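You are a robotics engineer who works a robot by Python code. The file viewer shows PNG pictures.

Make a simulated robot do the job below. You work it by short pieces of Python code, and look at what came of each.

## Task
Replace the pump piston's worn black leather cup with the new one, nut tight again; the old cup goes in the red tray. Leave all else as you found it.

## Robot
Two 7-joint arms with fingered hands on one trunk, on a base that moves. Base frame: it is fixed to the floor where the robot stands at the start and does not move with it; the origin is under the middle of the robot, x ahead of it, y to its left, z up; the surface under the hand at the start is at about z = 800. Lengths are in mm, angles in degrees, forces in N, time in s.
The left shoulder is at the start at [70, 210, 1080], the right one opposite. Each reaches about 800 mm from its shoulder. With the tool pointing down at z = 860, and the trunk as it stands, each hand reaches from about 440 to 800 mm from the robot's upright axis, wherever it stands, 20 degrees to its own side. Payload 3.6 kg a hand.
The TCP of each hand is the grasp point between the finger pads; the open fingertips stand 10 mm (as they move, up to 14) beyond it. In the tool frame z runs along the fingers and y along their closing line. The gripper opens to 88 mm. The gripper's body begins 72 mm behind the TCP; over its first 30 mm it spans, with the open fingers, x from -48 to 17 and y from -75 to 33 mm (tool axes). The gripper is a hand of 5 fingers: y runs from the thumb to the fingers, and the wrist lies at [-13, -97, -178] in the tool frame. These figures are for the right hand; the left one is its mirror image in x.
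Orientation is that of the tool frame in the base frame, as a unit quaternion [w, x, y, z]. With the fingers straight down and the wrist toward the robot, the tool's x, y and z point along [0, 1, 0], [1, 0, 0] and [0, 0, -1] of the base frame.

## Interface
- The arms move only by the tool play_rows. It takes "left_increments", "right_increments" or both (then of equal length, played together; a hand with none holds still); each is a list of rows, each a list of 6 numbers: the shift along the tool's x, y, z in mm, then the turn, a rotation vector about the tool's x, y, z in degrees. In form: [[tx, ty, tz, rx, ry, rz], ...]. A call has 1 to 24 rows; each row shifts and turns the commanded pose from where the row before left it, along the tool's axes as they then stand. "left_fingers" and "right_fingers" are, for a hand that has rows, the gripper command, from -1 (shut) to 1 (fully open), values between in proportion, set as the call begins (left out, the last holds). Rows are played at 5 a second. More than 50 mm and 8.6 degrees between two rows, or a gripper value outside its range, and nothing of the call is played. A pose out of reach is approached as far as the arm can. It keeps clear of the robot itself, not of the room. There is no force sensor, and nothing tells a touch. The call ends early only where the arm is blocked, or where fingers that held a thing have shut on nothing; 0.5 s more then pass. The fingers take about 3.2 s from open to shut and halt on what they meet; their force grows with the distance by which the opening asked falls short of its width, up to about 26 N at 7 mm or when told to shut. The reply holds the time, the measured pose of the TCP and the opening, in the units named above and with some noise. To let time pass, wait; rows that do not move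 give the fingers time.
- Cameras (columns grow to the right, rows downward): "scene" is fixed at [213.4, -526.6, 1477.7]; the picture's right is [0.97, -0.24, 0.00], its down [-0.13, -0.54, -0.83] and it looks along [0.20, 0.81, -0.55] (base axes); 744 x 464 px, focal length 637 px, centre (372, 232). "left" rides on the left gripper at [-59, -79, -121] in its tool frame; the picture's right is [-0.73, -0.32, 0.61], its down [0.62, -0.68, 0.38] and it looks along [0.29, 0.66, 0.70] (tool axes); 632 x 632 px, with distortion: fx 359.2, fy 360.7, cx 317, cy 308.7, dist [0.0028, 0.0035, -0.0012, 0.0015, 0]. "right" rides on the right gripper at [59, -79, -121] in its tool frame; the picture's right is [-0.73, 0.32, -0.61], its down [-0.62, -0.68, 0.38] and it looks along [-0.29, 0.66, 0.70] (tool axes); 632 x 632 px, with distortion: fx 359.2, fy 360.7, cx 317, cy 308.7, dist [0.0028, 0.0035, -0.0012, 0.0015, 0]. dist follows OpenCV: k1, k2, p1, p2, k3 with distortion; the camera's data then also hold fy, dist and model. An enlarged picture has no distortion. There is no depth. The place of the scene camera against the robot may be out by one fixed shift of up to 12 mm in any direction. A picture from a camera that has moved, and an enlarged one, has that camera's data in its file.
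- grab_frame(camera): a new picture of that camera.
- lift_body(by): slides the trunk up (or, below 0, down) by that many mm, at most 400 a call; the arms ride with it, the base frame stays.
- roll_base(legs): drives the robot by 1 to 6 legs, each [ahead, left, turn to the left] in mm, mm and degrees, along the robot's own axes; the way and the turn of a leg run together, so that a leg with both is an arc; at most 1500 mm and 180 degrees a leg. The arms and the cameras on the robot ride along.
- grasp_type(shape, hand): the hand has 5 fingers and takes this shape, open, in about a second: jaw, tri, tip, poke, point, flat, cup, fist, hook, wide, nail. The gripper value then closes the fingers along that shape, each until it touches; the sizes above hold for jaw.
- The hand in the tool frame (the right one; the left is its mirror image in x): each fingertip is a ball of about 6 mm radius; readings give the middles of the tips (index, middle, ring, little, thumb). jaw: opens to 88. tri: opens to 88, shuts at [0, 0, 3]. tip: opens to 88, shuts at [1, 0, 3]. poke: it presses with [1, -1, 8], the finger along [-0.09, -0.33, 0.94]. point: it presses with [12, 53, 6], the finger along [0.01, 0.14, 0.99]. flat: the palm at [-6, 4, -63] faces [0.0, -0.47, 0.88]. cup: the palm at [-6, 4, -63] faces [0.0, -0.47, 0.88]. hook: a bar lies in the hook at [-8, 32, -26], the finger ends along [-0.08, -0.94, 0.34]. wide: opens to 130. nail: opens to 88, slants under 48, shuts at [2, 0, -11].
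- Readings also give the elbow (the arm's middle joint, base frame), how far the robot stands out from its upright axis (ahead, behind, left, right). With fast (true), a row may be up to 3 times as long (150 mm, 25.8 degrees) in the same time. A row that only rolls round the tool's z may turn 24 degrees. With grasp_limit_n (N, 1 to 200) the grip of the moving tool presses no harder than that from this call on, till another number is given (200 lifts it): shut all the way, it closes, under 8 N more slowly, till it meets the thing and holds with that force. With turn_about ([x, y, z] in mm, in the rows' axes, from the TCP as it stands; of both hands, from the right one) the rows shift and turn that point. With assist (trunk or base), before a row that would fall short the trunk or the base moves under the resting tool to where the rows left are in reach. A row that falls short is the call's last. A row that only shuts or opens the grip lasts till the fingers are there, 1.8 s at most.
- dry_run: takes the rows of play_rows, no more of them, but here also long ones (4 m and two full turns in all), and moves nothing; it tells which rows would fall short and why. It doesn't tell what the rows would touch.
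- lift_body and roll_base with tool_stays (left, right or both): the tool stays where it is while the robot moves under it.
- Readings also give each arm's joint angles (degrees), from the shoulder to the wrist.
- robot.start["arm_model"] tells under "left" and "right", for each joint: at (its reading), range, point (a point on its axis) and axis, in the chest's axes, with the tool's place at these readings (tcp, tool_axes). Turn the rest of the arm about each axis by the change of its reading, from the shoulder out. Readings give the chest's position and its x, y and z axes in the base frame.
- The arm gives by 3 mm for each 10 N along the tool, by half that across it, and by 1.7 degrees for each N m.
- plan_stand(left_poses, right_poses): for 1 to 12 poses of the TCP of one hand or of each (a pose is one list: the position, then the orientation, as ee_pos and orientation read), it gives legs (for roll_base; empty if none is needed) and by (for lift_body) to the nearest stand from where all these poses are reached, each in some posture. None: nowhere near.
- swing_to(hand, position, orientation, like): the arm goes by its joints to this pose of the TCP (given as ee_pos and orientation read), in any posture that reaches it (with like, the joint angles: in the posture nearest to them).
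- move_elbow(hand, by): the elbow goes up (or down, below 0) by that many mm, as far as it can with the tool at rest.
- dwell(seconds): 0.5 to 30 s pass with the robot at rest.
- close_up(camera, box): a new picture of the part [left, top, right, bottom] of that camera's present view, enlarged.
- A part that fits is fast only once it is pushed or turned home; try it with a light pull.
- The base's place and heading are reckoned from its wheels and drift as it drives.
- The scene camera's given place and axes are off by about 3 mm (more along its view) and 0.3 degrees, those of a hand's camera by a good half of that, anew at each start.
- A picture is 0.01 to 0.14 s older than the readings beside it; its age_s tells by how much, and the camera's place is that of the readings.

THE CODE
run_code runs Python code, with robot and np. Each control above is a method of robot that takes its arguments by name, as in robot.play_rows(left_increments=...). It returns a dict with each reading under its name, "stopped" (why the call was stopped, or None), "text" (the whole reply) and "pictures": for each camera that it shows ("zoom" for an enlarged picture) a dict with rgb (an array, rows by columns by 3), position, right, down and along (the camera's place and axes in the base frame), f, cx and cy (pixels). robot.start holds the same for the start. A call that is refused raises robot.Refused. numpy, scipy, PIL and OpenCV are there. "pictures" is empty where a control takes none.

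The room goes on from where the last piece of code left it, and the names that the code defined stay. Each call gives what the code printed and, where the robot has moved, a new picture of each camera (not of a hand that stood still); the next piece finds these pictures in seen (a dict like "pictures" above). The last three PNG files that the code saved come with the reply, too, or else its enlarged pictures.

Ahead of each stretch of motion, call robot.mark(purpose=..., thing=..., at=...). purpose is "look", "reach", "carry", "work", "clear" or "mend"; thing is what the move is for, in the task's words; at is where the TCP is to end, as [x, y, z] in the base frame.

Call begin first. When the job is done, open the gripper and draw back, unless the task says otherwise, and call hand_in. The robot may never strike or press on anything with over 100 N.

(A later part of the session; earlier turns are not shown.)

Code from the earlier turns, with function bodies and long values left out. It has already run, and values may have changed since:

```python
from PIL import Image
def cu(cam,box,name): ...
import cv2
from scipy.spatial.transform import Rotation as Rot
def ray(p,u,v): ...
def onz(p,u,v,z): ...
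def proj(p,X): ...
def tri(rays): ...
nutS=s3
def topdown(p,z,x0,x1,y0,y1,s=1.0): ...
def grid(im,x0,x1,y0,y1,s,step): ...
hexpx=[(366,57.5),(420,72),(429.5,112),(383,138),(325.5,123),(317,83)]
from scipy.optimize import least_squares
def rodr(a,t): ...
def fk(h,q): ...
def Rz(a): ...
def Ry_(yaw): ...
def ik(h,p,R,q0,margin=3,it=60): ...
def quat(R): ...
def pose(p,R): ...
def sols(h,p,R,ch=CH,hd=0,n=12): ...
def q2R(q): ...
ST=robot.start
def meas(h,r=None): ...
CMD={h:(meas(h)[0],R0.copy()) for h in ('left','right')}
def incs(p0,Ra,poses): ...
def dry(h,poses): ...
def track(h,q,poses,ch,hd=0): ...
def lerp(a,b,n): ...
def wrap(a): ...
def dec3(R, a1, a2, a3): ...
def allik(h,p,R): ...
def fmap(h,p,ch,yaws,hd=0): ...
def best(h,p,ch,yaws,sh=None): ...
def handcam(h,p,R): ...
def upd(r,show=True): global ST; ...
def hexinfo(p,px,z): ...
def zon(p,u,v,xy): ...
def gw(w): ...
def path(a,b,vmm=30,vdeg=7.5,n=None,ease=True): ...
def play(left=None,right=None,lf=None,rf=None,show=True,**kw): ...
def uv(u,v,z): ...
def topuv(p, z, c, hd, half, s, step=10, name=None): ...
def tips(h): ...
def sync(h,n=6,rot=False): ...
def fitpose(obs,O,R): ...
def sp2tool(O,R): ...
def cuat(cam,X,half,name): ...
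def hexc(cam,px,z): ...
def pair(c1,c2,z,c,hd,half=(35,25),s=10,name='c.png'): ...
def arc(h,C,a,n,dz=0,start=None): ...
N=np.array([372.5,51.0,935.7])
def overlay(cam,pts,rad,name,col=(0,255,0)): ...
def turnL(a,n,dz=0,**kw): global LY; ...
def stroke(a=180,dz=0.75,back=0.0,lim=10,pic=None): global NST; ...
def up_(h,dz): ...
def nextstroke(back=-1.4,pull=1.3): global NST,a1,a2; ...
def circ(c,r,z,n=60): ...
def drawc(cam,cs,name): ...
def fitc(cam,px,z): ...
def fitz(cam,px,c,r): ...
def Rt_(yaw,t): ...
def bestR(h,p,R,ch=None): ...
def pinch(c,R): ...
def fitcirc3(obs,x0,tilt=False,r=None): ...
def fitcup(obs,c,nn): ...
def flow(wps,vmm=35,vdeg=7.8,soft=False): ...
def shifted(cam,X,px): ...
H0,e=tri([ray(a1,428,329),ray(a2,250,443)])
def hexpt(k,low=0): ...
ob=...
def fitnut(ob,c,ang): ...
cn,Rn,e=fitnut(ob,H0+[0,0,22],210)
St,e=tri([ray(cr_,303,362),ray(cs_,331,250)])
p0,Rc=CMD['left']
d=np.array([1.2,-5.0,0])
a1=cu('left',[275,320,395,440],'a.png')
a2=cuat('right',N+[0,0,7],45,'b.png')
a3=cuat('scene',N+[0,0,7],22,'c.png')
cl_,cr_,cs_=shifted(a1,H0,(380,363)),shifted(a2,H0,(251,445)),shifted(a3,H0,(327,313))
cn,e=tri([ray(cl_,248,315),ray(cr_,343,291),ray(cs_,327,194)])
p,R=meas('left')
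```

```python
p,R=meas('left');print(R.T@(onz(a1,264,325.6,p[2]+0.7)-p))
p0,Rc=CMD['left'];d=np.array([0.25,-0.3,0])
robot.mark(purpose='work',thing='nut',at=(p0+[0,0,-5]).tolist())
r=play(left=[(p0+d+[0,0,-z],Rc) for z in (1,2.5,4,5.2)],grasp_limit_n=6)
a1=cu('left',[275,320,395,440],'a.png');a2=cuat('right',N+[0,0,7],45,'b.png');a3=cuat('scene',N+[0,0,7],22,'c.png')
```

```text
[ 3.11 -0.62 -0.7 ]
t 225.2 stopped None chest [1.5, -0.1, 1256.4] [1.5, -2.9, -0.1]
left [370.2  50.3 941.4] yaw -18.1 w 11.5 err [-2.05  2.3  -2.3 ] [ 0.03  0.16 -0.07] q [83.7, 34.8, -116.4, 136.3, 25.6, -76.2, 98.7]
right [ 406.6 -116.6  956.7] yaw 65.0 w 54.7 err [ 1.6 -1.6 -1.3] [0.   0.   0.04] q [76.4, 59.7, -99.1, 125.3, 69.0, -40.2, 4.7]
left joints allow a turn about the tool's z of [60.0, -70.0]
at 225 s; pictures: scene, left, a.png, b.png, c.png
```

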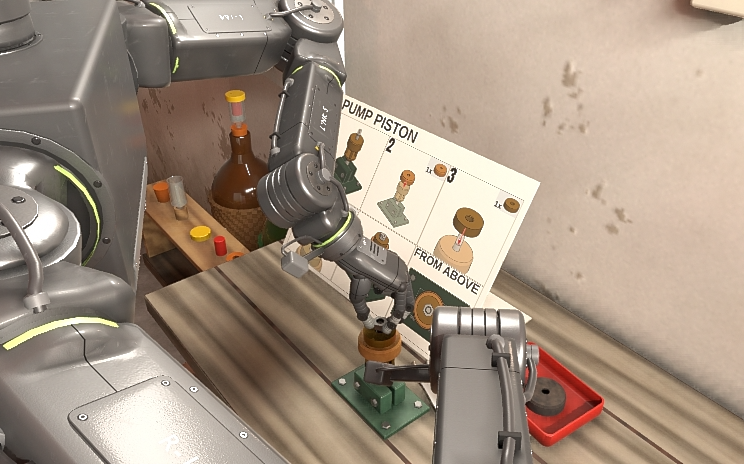

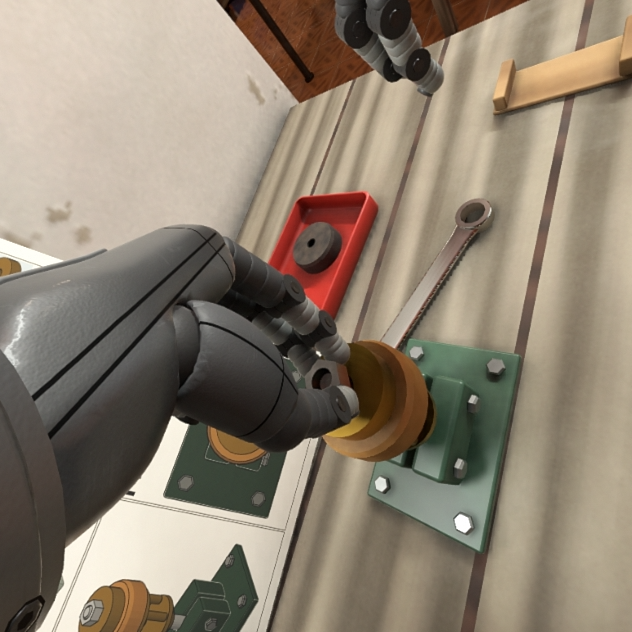

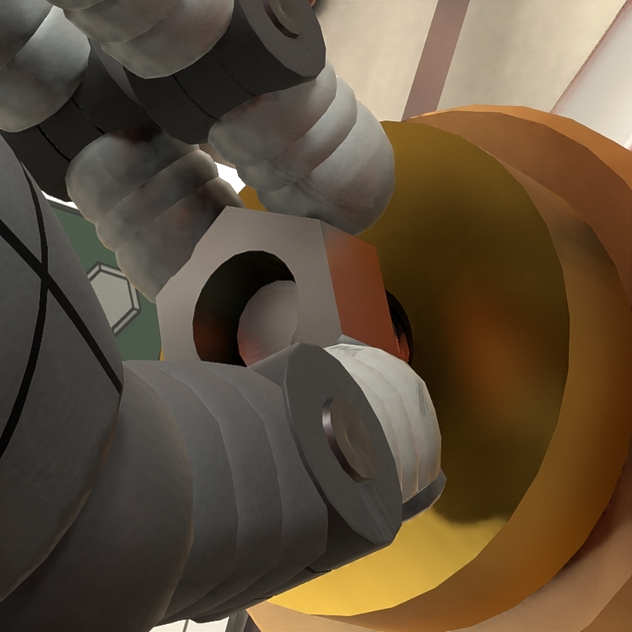

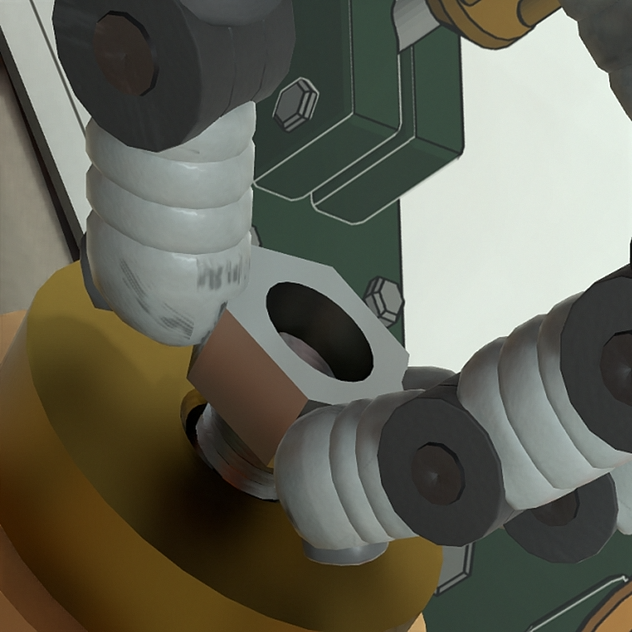

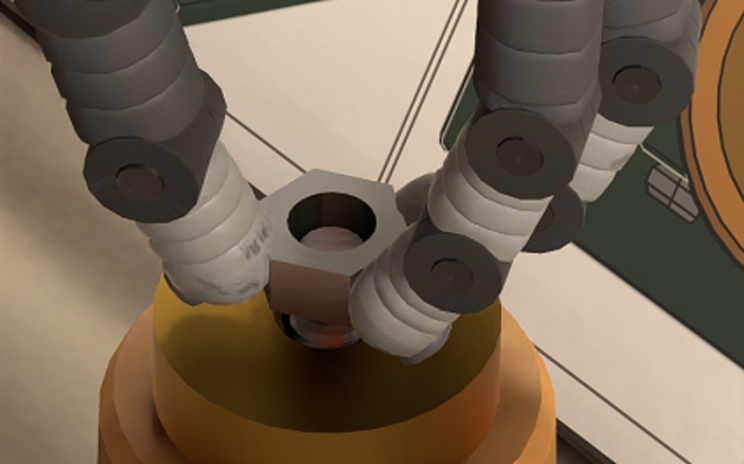

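```python
Cn=CMD['left'][0]+CMD['left'][1]@np.array([3.6,-0.7,0]);print(Cn)
pp=arc('left',Cn,-180,22,dz=-1.0)
dd=np.r_[(np.array([371.2,52.8])-Cn[:2]),0]
pp=[(p+dd*(i+1)/22,R) for i,(p,R) in enumerate(pp)]
r=play(left=pp,grasp_limit_n=8);LY=-198.;print(r['left_fingertips'])
a1=cu('left',[275,320,395,440],'a.png');a2=cuat('right',N+[0,0,7],45,'b.png');a3=cuat('scene',N+[0,0,7],22,'c.png')
```

```text
[372.7   51.64 943.7 ]
t 230.4 stopped None chest [3.6, -0.2, 1255.2] [1.5, -2.9, -0.1]
left [371.9  56.7 940.6] yaw 162.4 w 10.6 err [ 0.25  0.26 -2.1 ] [ 0.16 -0.03  0.43] q [97.3, 11.5, -125.0, 93.1, 128.4, -79.0, -132.8]
right [ 406.7 -116.7  956.6] yaw 65.0 w 54.7 err [ 1.7 -1.7 -1.4] [0.   0.   0.04] q [76.8, 59.8, -99.6, 125.4, 68.9, -40.0, 4.9]
left joints allow a turn about the tool's z of [70.0, -100.0]
[[-7.0, 6.5, 2.8], [7.7, 11.3, 3.3], [20.4, -4.8, -54.8], [30.8, -4.0, -59.3], [0.0, -12.8, 2.1]]
at 230 s; pictures: scene, left, a.png, b.png, c.png
```

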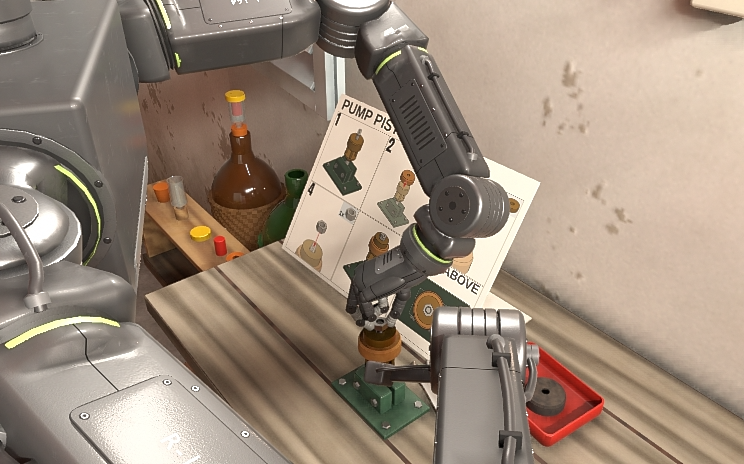

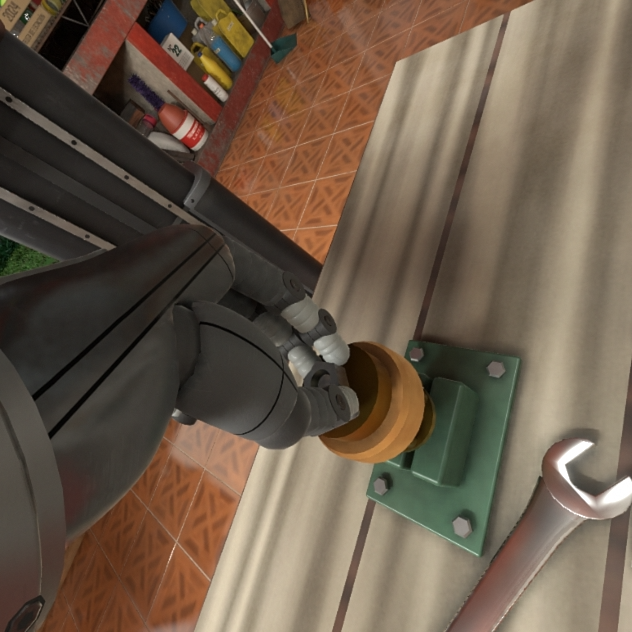

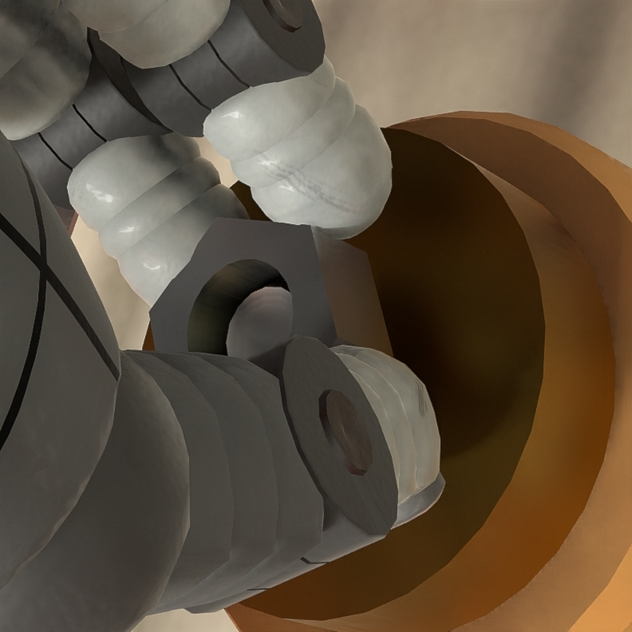

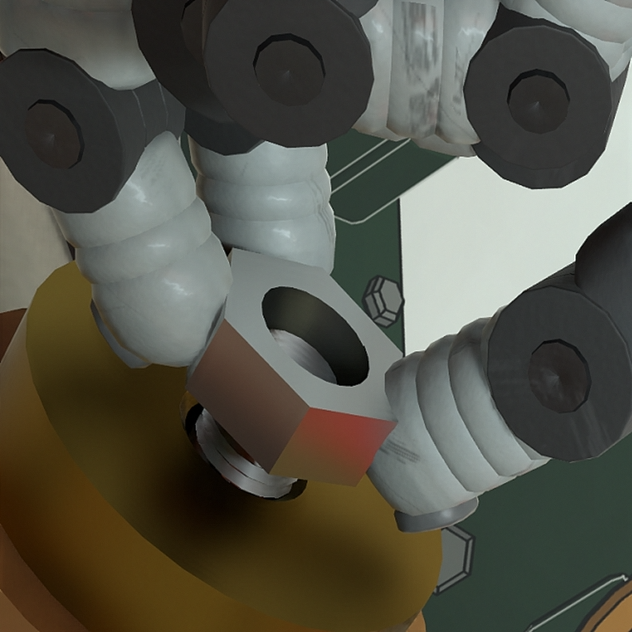

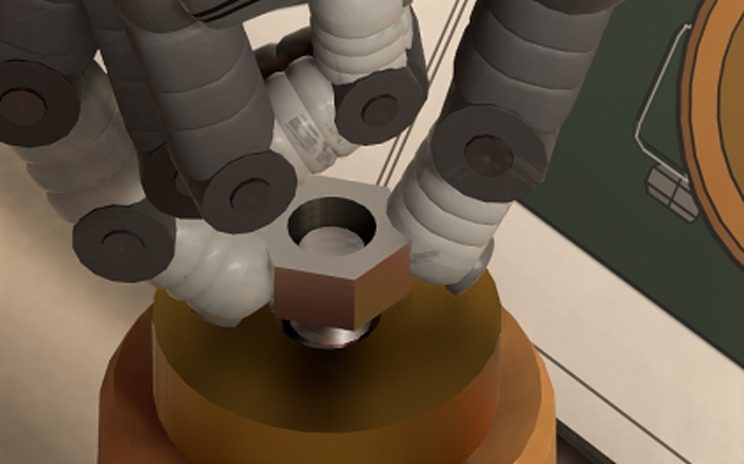

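```python
o,d=ray(nutS,*np.mean(hexpx,0));print('tight px',proj(a3,o+800*d))
play(left=[CMD['left']],lf=gw(26),show=False)
play(left=[(np.array([371.2,52.9,CMD['left'][0][2]]),Ry_(-192))],show=False);LY=-192.
turnL(174,9,0,show=False)
def onstroke(dz=-0.75,a=-180,ret=True,lim=9):
    play(left=[CMD['left']],lf=-1,grasp_limit_n=lim,show=False);w0=ST['left_width']
    if w0>17: play(left=[CMD['left']]*2,show=False)
    turnL(a,max(3,int(round(abs(a)/18))),dz,show=False);w1=ST['left_width'];print('w',w0,w1,meas('left')[0],np.array(ST['left_fingertips'])[[0,1,4]].tolist())
    if ret:
        play(left=[CMD['left']],lf=gw(25),show=False);turnL(-18-LY,9,0,show=False)
for i in range(3): onstroke()
upd(ST)
a1=cu('left',[275,320,395,440],'a.png');a2=cuat('right',N+[0,0,7],45,'b.png');a3=cuat('scene',N+[0,0,7],22,'c.png')
```

```text
tight px [[331.96 259.58]]
w 11.9 11.9 [372.1  52.9 940.3] [[-6.8, 11.6, 3.3], [8.2, 10.3, 3.1], [-0.8, -12.5, 3.3]]
w 12.0 11.6 [371.8  51.3 939.4] [[-6.3, 11.5, 3.2], [7.5, 10.1, 1.6], [-0.2, -12.4, 3.0]]
w 8.6 9.2 [370.8  52.7 938.7] [[-8.5, 10.9, 3.7], [7.3, 8.9, 2.9], [1.7, -13.2, 3.2]]
t 264.3 stopped None chest [3.5, -1.3, 1257.4] [1.5, -2.9, -0.1]
left [370.4  55.7 937.9] yaw -18.0 w 22.4 err [-0.8   2.8  -2.55] [0.05 0.32 0.02] q [75.2, 38.6, -108.7, 136.4, 23.9, -78.6, 91.7]
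right [ 406.3 -115.7  957.5] yaw 65.0 w 54.7 err [ 1.3 -0.7 -0.5] [-0.11  0.02  0.04] q [77.4, 59.6, -100.4, 125.2, 68.9, -39.7, 5.0]
left joints allow a turn about the tool's z of [60.0, 0.0]
at 264 s; pictures: scene, left, a.png, b.png, c.png
```

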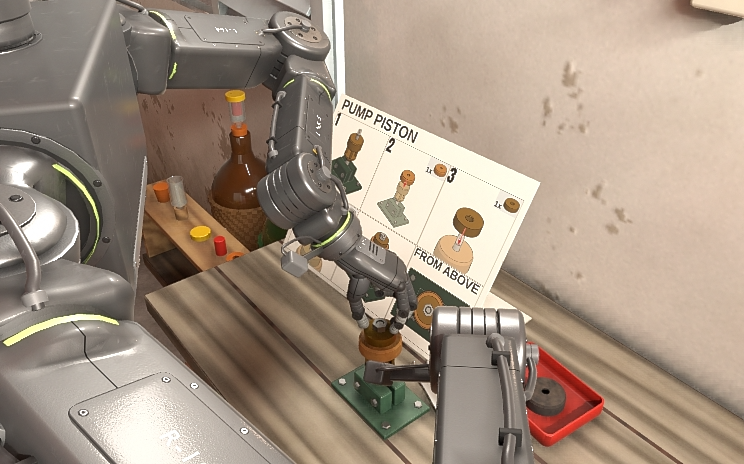

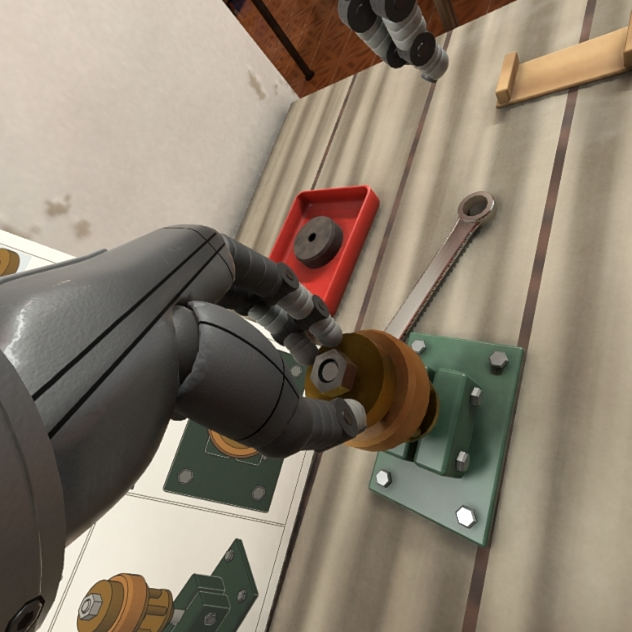

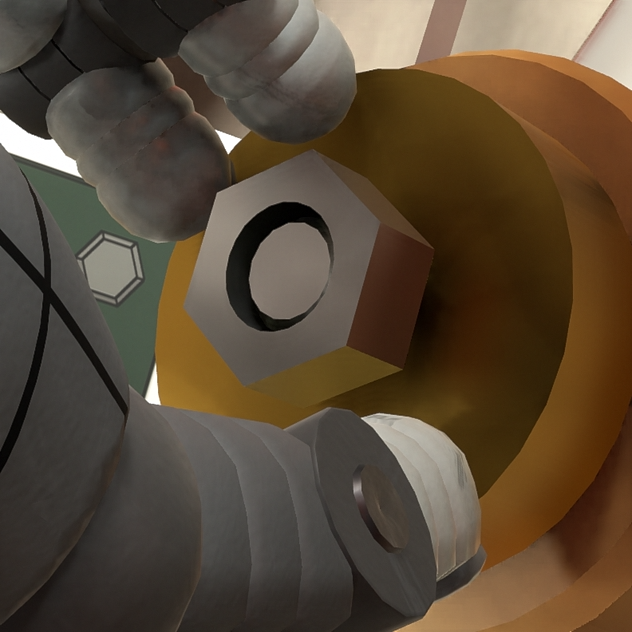

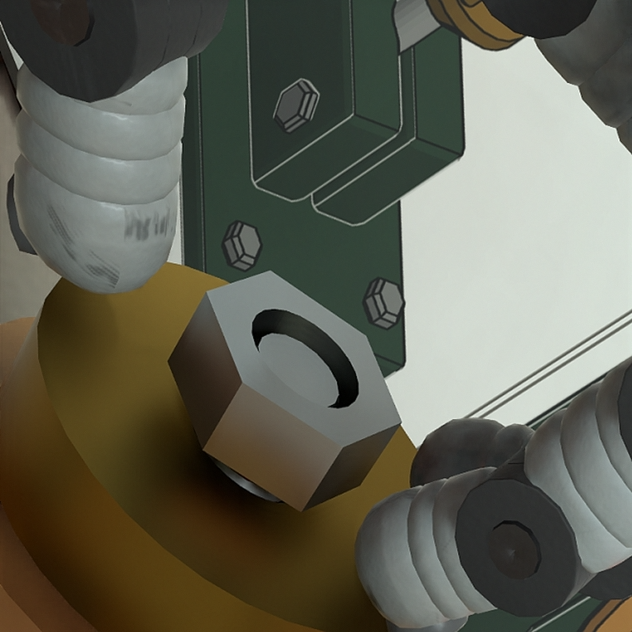

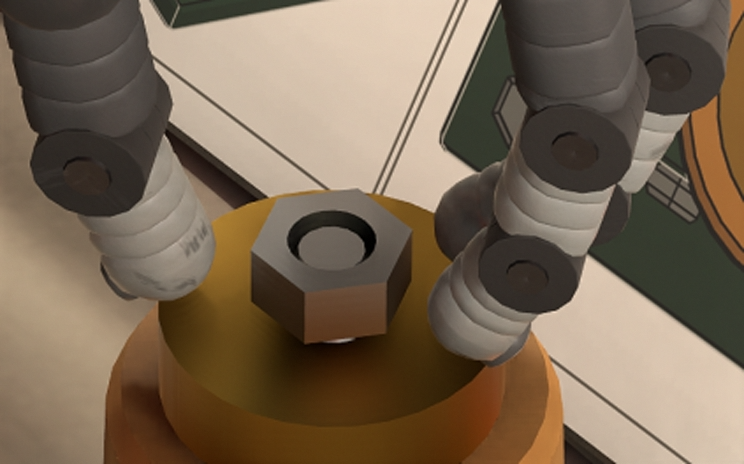

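```python
for dz in (-0.4,-0.3,-0.2): onstroke(dz)
upd(ST)
a1=cu('left',[275,320,395,440],'a.png');a2=cuat('right',N+[0,0,7],45,'b.png');a3=cuat('scene',N+[0,0,7],22,'c.png')
```

```text
w 9.5 7.6 [371.1  52.6 938.6] [[-8.4, 10.0, 4.4], [7.9, 8.7, 3.1], [0.9, -13.0, 2.5]]
w 9.2 9.4 [370.   52.4 939. ] [[-7.0, 9.8, 3.6], [6.8, 10.3, 3.5], [0.0, -12.6, 1.9]]
w 12.1 12.0 [370.8  51.7 937.7] [[-7.0, 11.1, 3.5], [8.0, 8.8, 2.4], [-0.7, -12.2, 2.1]]
t 293.5 stopped None chest [2.4, -0.1, 1255.2] [1.5, -2.9, -0.1]
left [369.3  54.  939. ] yaw -17.7 w 26.3 err [-1.9   1.1  -0.55] [0.   0.   0.34] q [73.3, 38.7, -106.9, 136.6, 23.3, -79.9, 90.5]
right [ 405.7 -117.3  957.5] yaw 65.0 w 54.7 err [ 0.7 -2.3 -0.5] [-0.11  0.02  0.04] q [76.8, 59.7, -99.5, 125.3, 69.0, -40.1, 4.8]
left joints allow a turn about the tool's z of [60.0, 0.0]
at 294 s; pictures: scene, left, a.png, b.png, c.png
```

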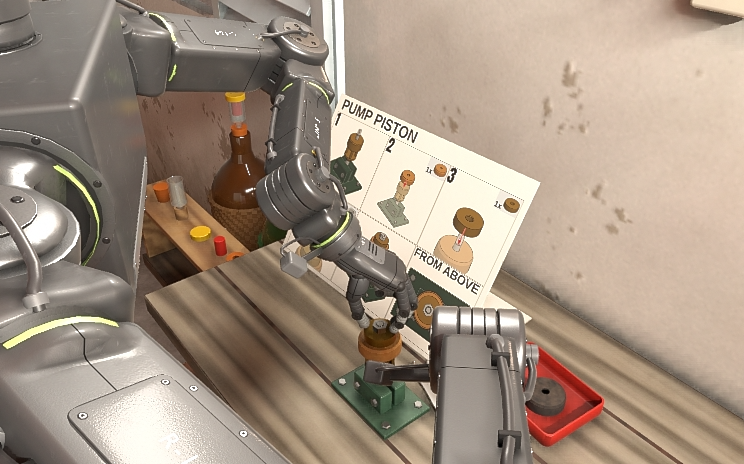

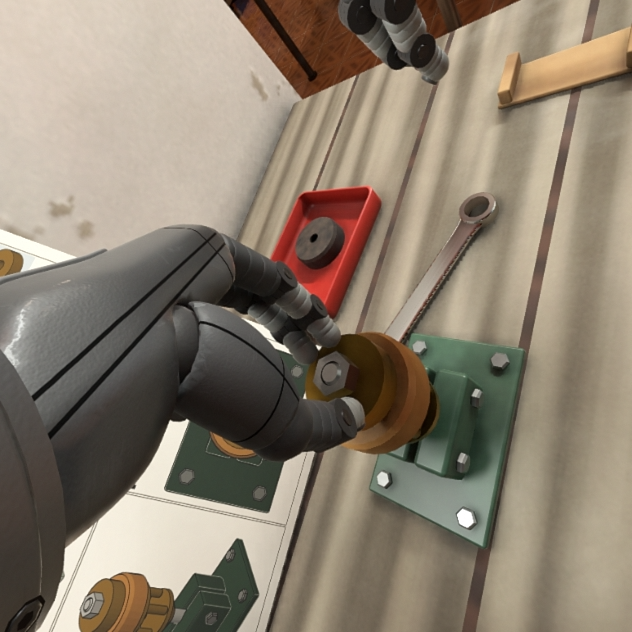

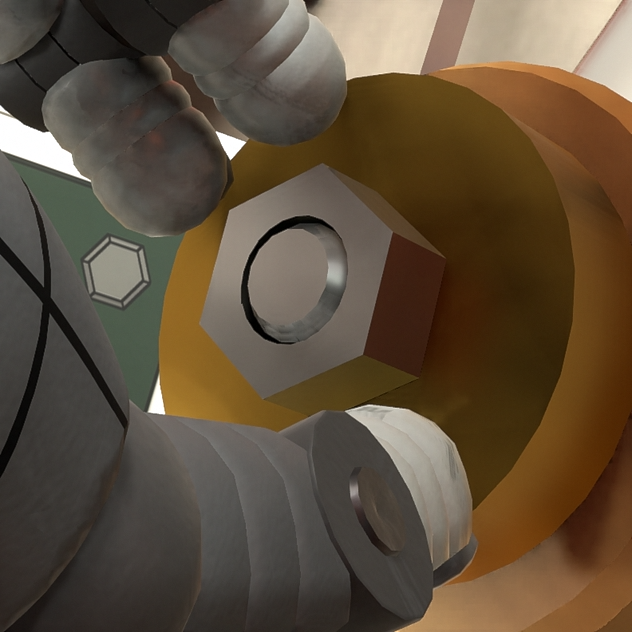

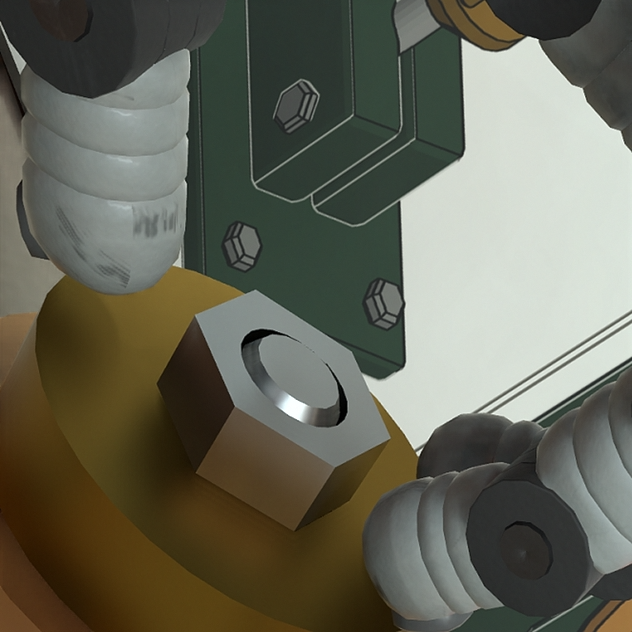

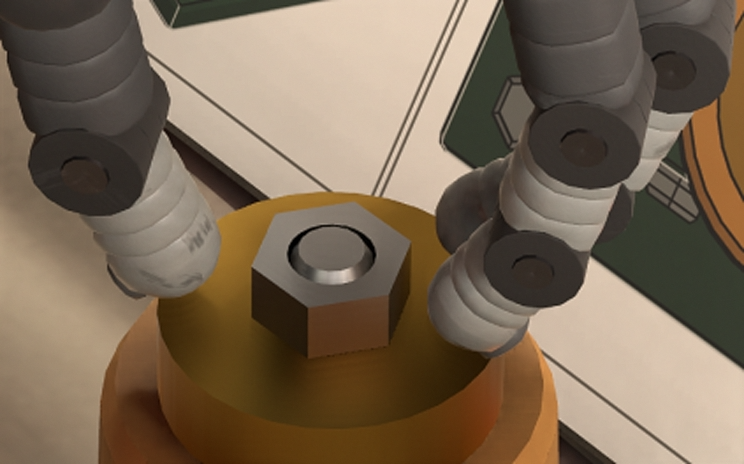

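```python
hexc(a3,[(278,210),(356,201),(411,244),(389,297),(308,306)],936.5)
play(left=[CMD['left']],lf=-1,grasp_limit_n=12,show=False)
a1=cu('left',[275,320,395,440],'a.png')
r=turnL(-165,11,-0.3);print(r['left_fingertips'])
a1=cu('left',[275,320,395,440],'b.png');a3=cuat('scene',N+[0,0,7],22,'c.png')
```

```text
ang [56.33 58.74 55.86 56.65 58.14] AF 17.05704319856478
t 298.1 stopped None chest [5.3, -2.3, 1255.4] [1.5, -2.9, -0.1]
left [369.7  52.1 939.1] yaw 177.6 w 10.2 err [-1.5  -0.8  -0.15] [0.09 0.4  0.57] q [94.2, 16.3, -121.5, 93.5, 129.4, -75.5, -121.9]
right [ 406.9 -116.6  957.7] yaw 65.0 w 54.7 err [ 1.9 -1.6 -0.3] [0.   0.   0.04] q [76.8, 59.8, -99.5, 125.5, 68.8, -40.1, 5.0]
left joints allow a turn about the tool's z of [80.0, -90.0]
[[-8.1, 9.7, 2.8], [8.0, 9.9, 2.7], [20.9, -3.8, -55.4], [31.1, -5.3, -58.9], [-0.2, -13.1, 2.2]]
at 298 s; pictures: scene, left, a.png, b.png, c.png
```

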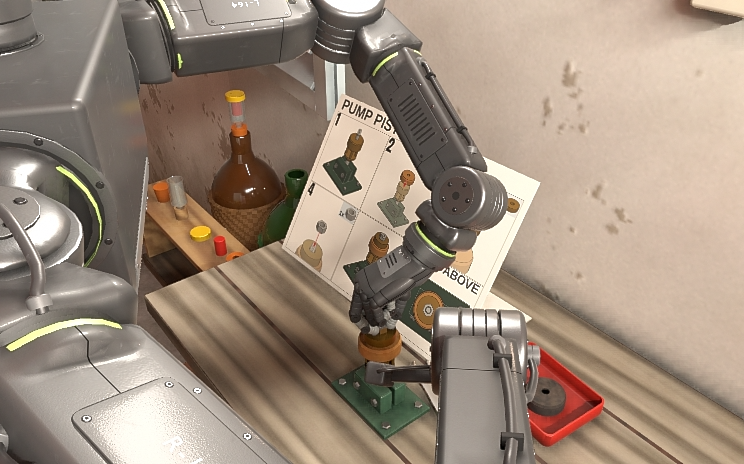

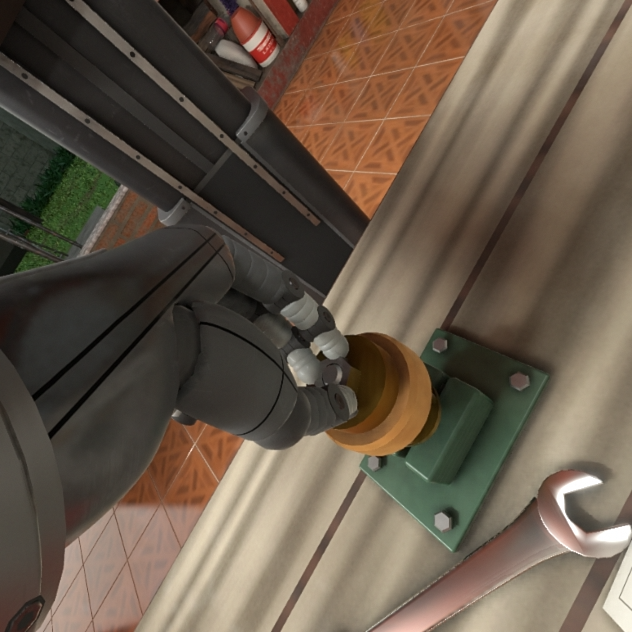

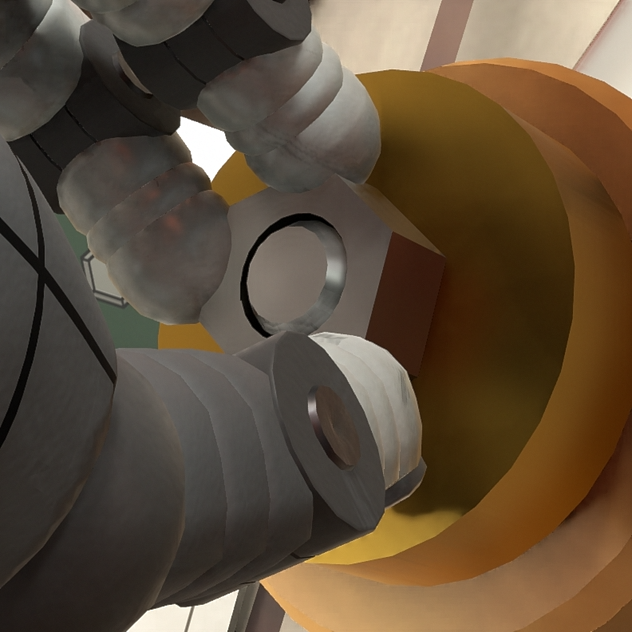

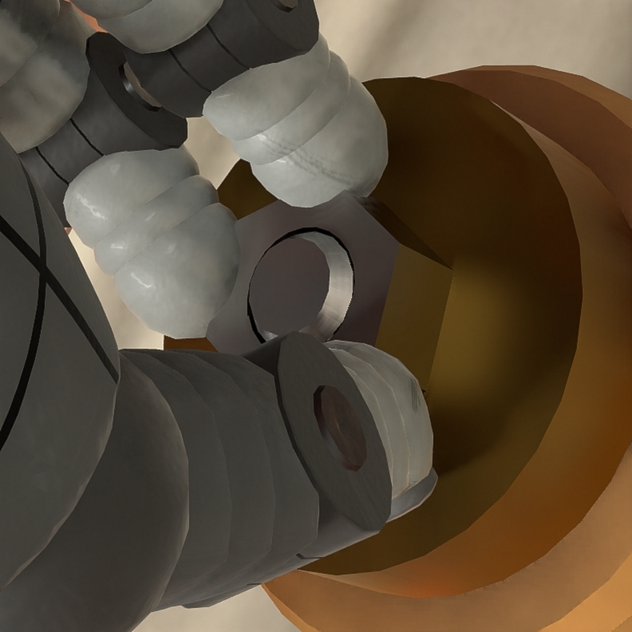

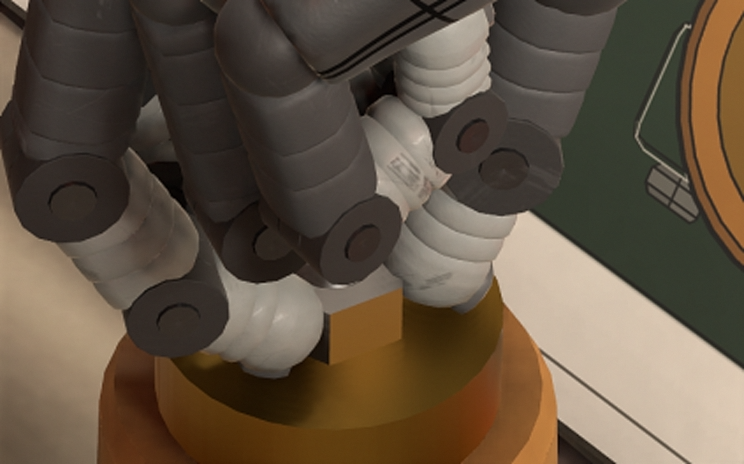

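```python
r=turnL(-30,5,-0.1);print(r['left_fingertips'])
a1=cu('left',[275,320,395,440],'a.png');a2=cuat('right',N+[0,0,7],45,'b.png');a3=cuat('scene',N+[0,0,7],22,'c.png')
```

```text
t 299.6 stopped None chest [4.8, -2.8, 1255.6] [1.5, -2.9, -0.1]
left [370.   51.4 939.3] yaw 147.2 w 9.8 err [-1.2  -1.5   0.15] [-0.23  0.66  0.23] q [99.3, 6.0, -127.9, 93.1, 126.6, -80.8, -143.4]
right [ 406.8 -116.9  957.6] yaw 65.0 w 54.7 err [ 1.8 -1.9 -0.4] [0.   0.   0.04] q [76.8, 59.7, -99.6, 125.4, 68.8, -40.1, 5.0]
left joints allow a turn about the tool's z of [50.0, -120.0]
[[-8.1, 9.7, 2.8], [6.9, 8.3, 2.7], [20.9, -3.8, -55.4], [31.1, -5.3, -58.9], [-0.2, -13.1, 2.2]]
at 300 s; pictures: scene, left, a.png, b.png, c.png
```

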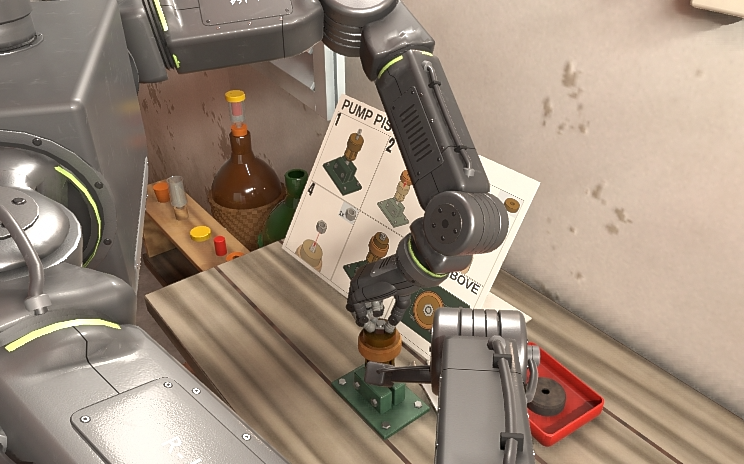

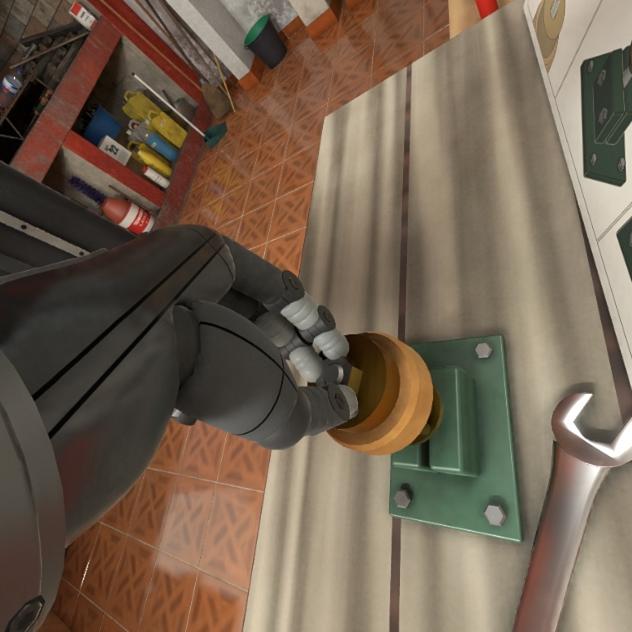

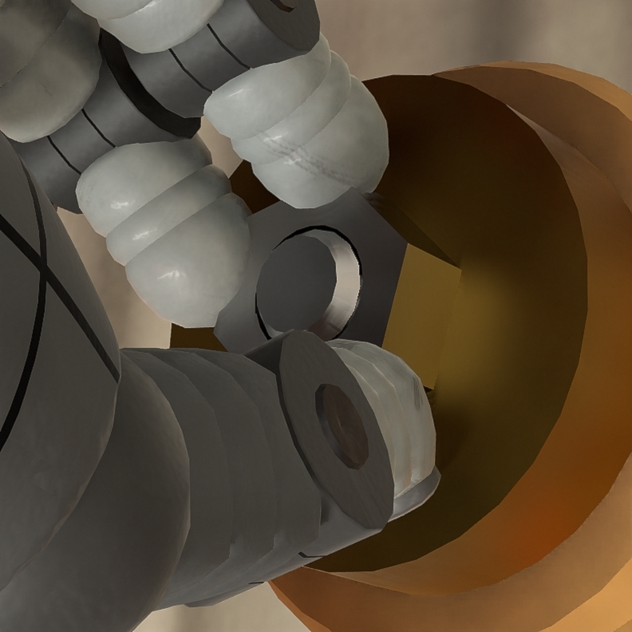

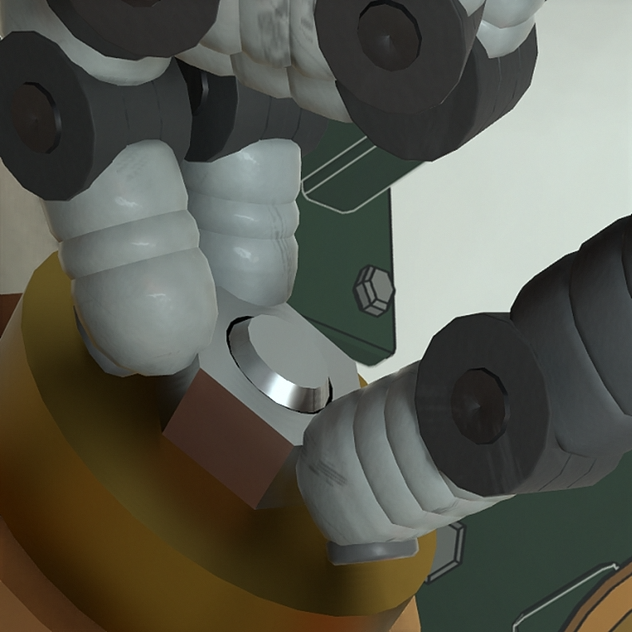

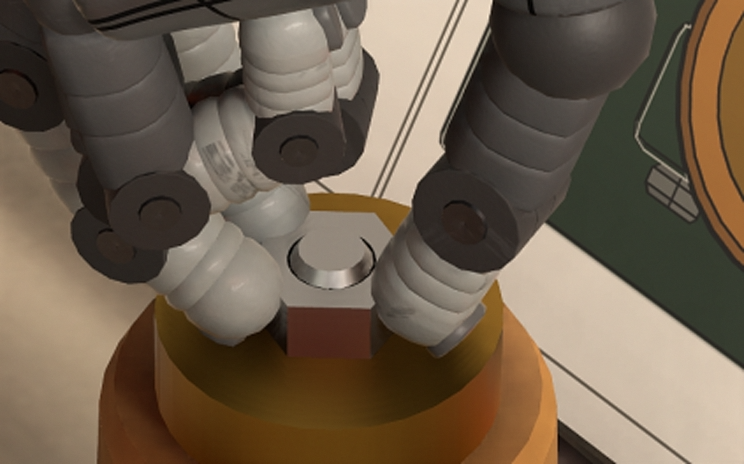

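```python
r=turnL(-20,4,0);print(r['left_fingertips'])
a1=cu('left',[275,320,395,440],'a.png');a2=cuat('right',N+[0,0,7],45,'b.png');a3=cuat('scene',N+[0,0,7],22,'c.png')
```

```text
t 301.0 stopped None chest [4.2, -2.3, 1256.5] [1.5, -2.9, -0.1]
left [369.8  51.5 939.4] yaw 127.1 w 9.7 err [-1.4  -1.4   0.25] [0.18 0.54 0.09] q [103.0, -0.3, -131.7, 95.6, 122.3, -81.0, -155.8]
right [ 406.5 -116.5  957.8] yaw 65.0 w 54.7 err [ 1.5 -1.5 -0.2] [0.   0.   0.04] q [76.7, 59.6, -99.6, 125.2, 68.8, -40.1, 4.9]
left joints allow a turn about the tool's z of [30.0, -140.0]
[[-8.1, 11.2, 2.2], [6.9, 8.3, 2.7], [20.9, -3.8, -55.4], [31.1, -5.3, -58.9], [-0.2, -13.1, 2.2]]
at 301 s; pictures: scene, left, a.png, b.png, c.png
```

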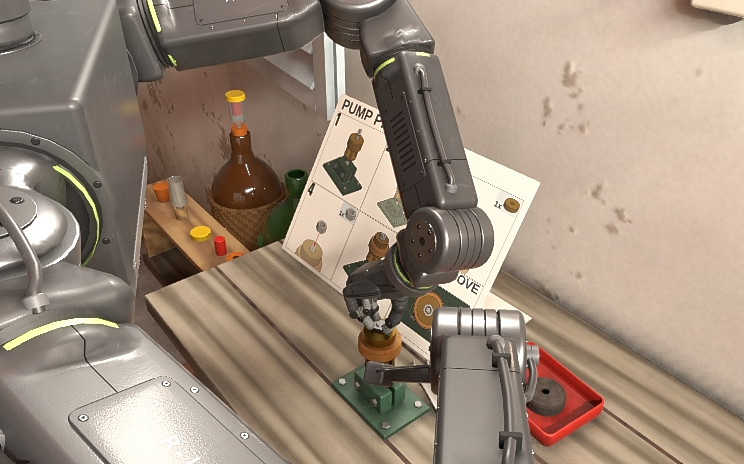

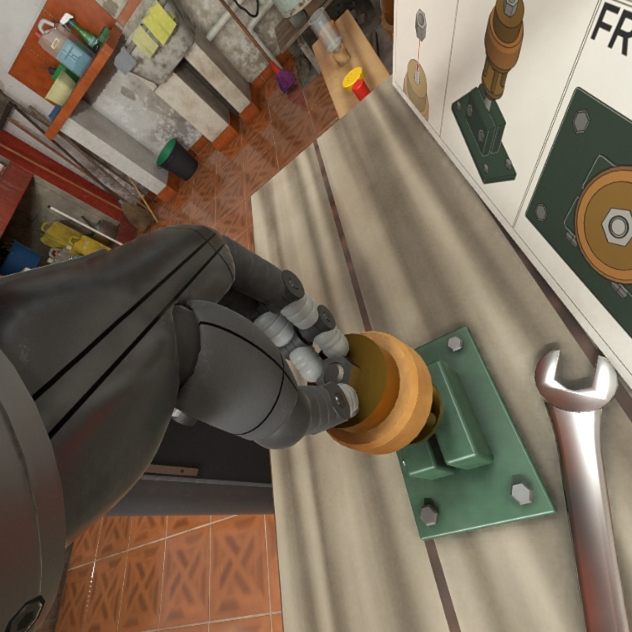

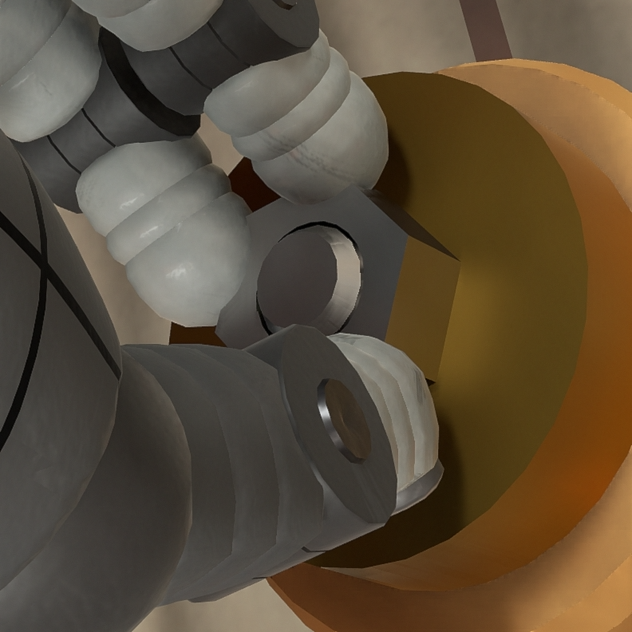

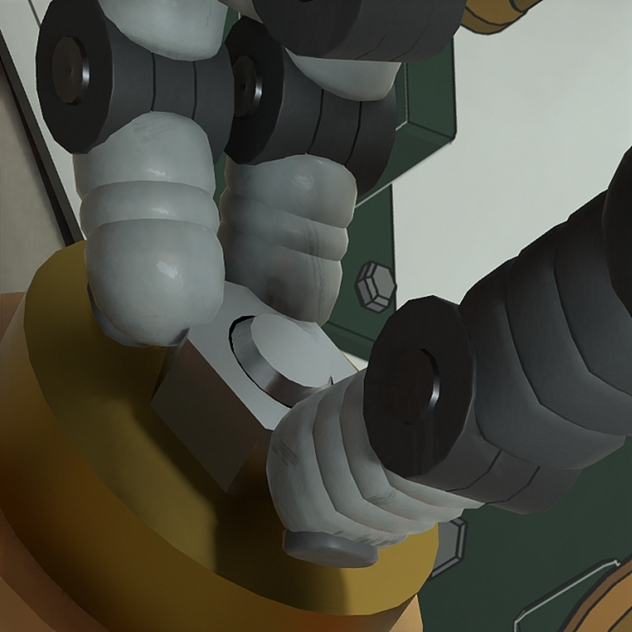

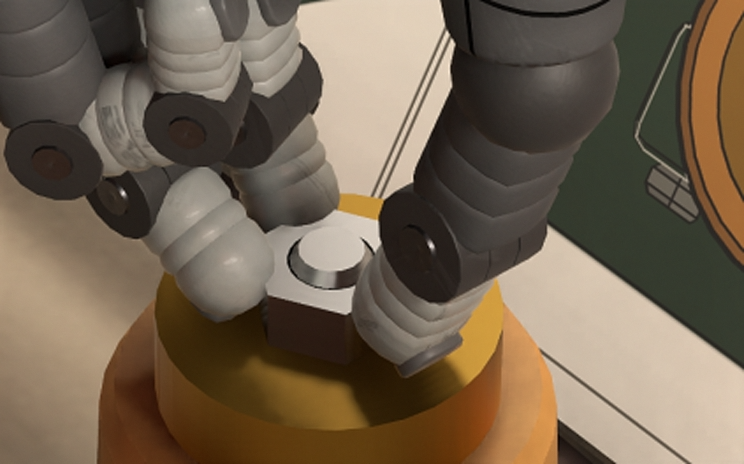

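```python
play(left=[CMD['left']],lf=gw(25),show=False)
r=turnL(180,9,0)
nn_=cu('scene',[350,312,410,372],'a.png');a1=cu('left',[275,320,395,440],'c.png')
def side(A,B,box=(300,40,450,190),k=4):
    Image.fromarray(np.hstack([cv2.resize(p['rgb'][box[1]:box[3],box[0]:box[2]],None,fx=k,fy=k,interpolation=cv2.INTER_CUBIC) for p in (A,B)])).save('b.png')
side(nutS,nn_)
```

```text
t 306.0 stopped None chest [3.3, -0.3, 1257.2] [1.5, -2.9, -0.1]
left [371.6  54.1 938.9] yaw -52.8 w 24.8 err [ 0.4   1.2  -0.25] [0.07 0.14 0.2 ] q [84.7, 45.6, -116.0, 132.3, 34.3, -45.4, 56.3]
right [ 406.8 -115.6  956.9] yaw 65.0 w 54.7 err [ 1.8 -0.6 -1.1] [-0.11  0.02  0.04] q [76.7, 59.7, -99.7, 125.1, 68.9, -39.9, 4.8]
left joints allow a turn about the tool's z of [30.0, -40.0]
at 306 s; pictures: scene, left, a.png, c.png, b.png
```

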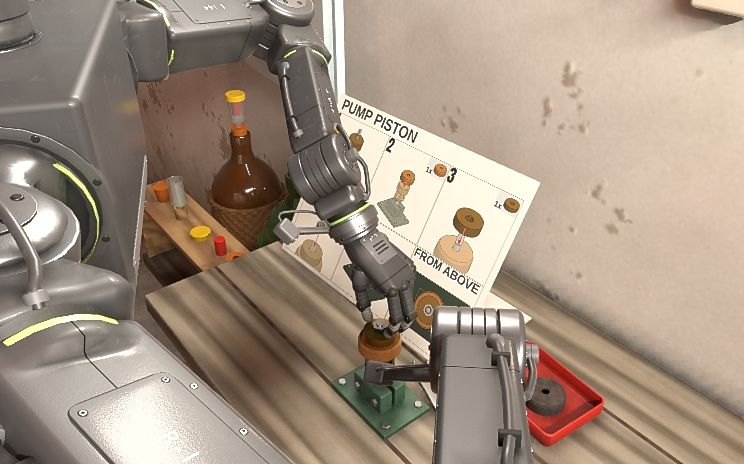

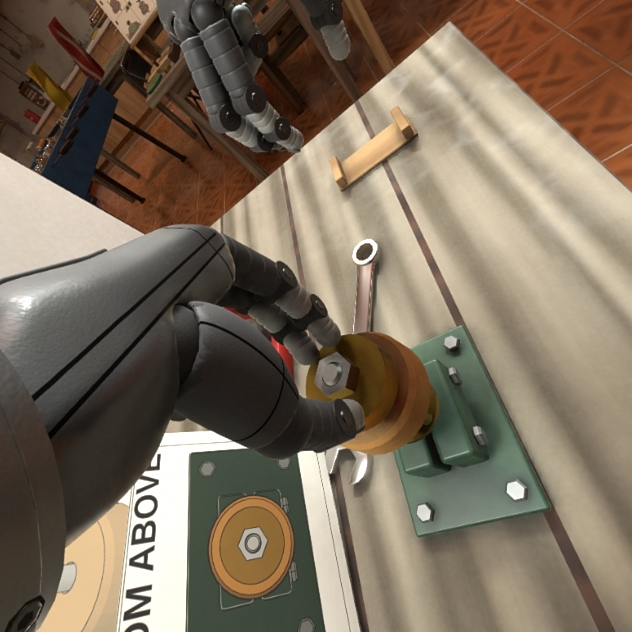

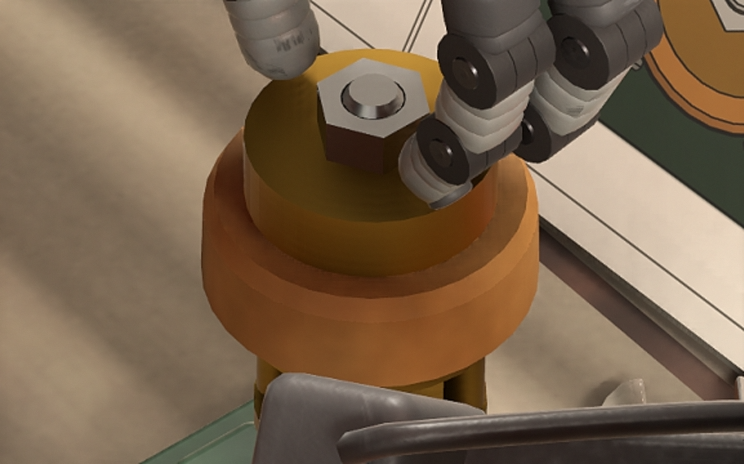

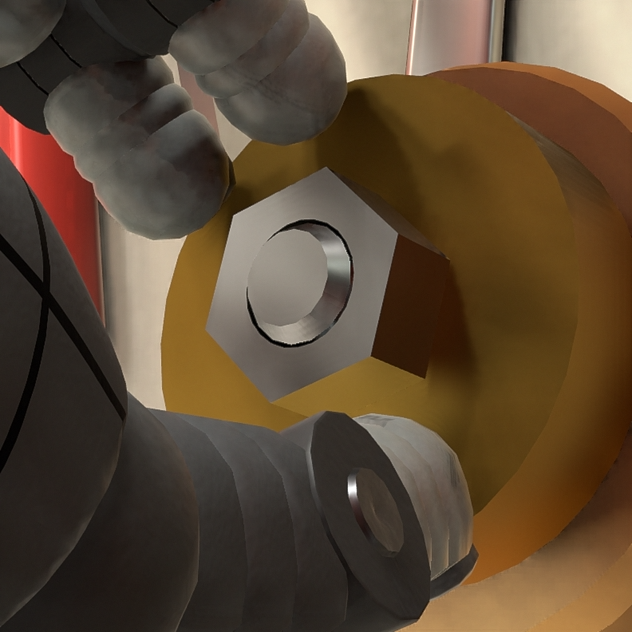

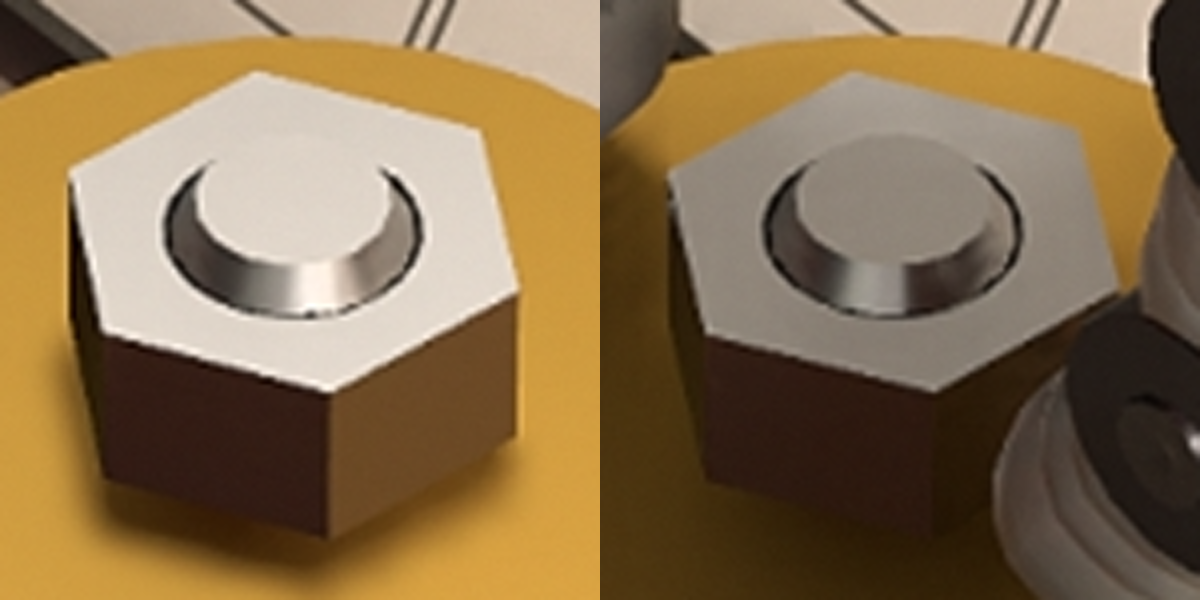

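```python
play(left=[CMD['left']],lf=-1,grasp_limit_n=14,show=False)
a1=cu('left',[275,320,395,440],'a.png')
r=turnL(-20,4,0);print(r['left_fingertips'])
a1b=cu('left',[275,320,395,440],'b.png');pair(a1,a1b,937.5,np.array([370.5,53,0]),24.7,half=(20,20),s=12)
```

```text
t 309.1 stopped None chest [4.1, -0.6, 1256.9] [1.5, -2.9, -0.1]
left [371.6  54.4 941.9] yaw -72.6 w 9.7 err [0.4  1.5  2.75] [-0.03  0.23  0.36] q [96.4, 42.6, -126.8, 127.0, 53.1, -26.8, 29.6]
right [ 406.8 -116.4  956.5] yaw 65.0 w 54.7 err [ 1.8 -1.4 -1.5] [-0.11  0.02  0.04] q [76.7, 59.7, -99.7, 125.2, 68.8, -39.9, 4.8]
left joints allow a turn about the tool's z of [10.0, -60.0]
[[-6.6, 9.6, 1.5], [7.5, 8.8, 2.2], [20.7, -4.1, -54.8], [30.6, -5.4, -59.4], [0.2, -5.7, 1.0]]
at 309 s; pictures: scene, left, a.png, b.png, c.png
```

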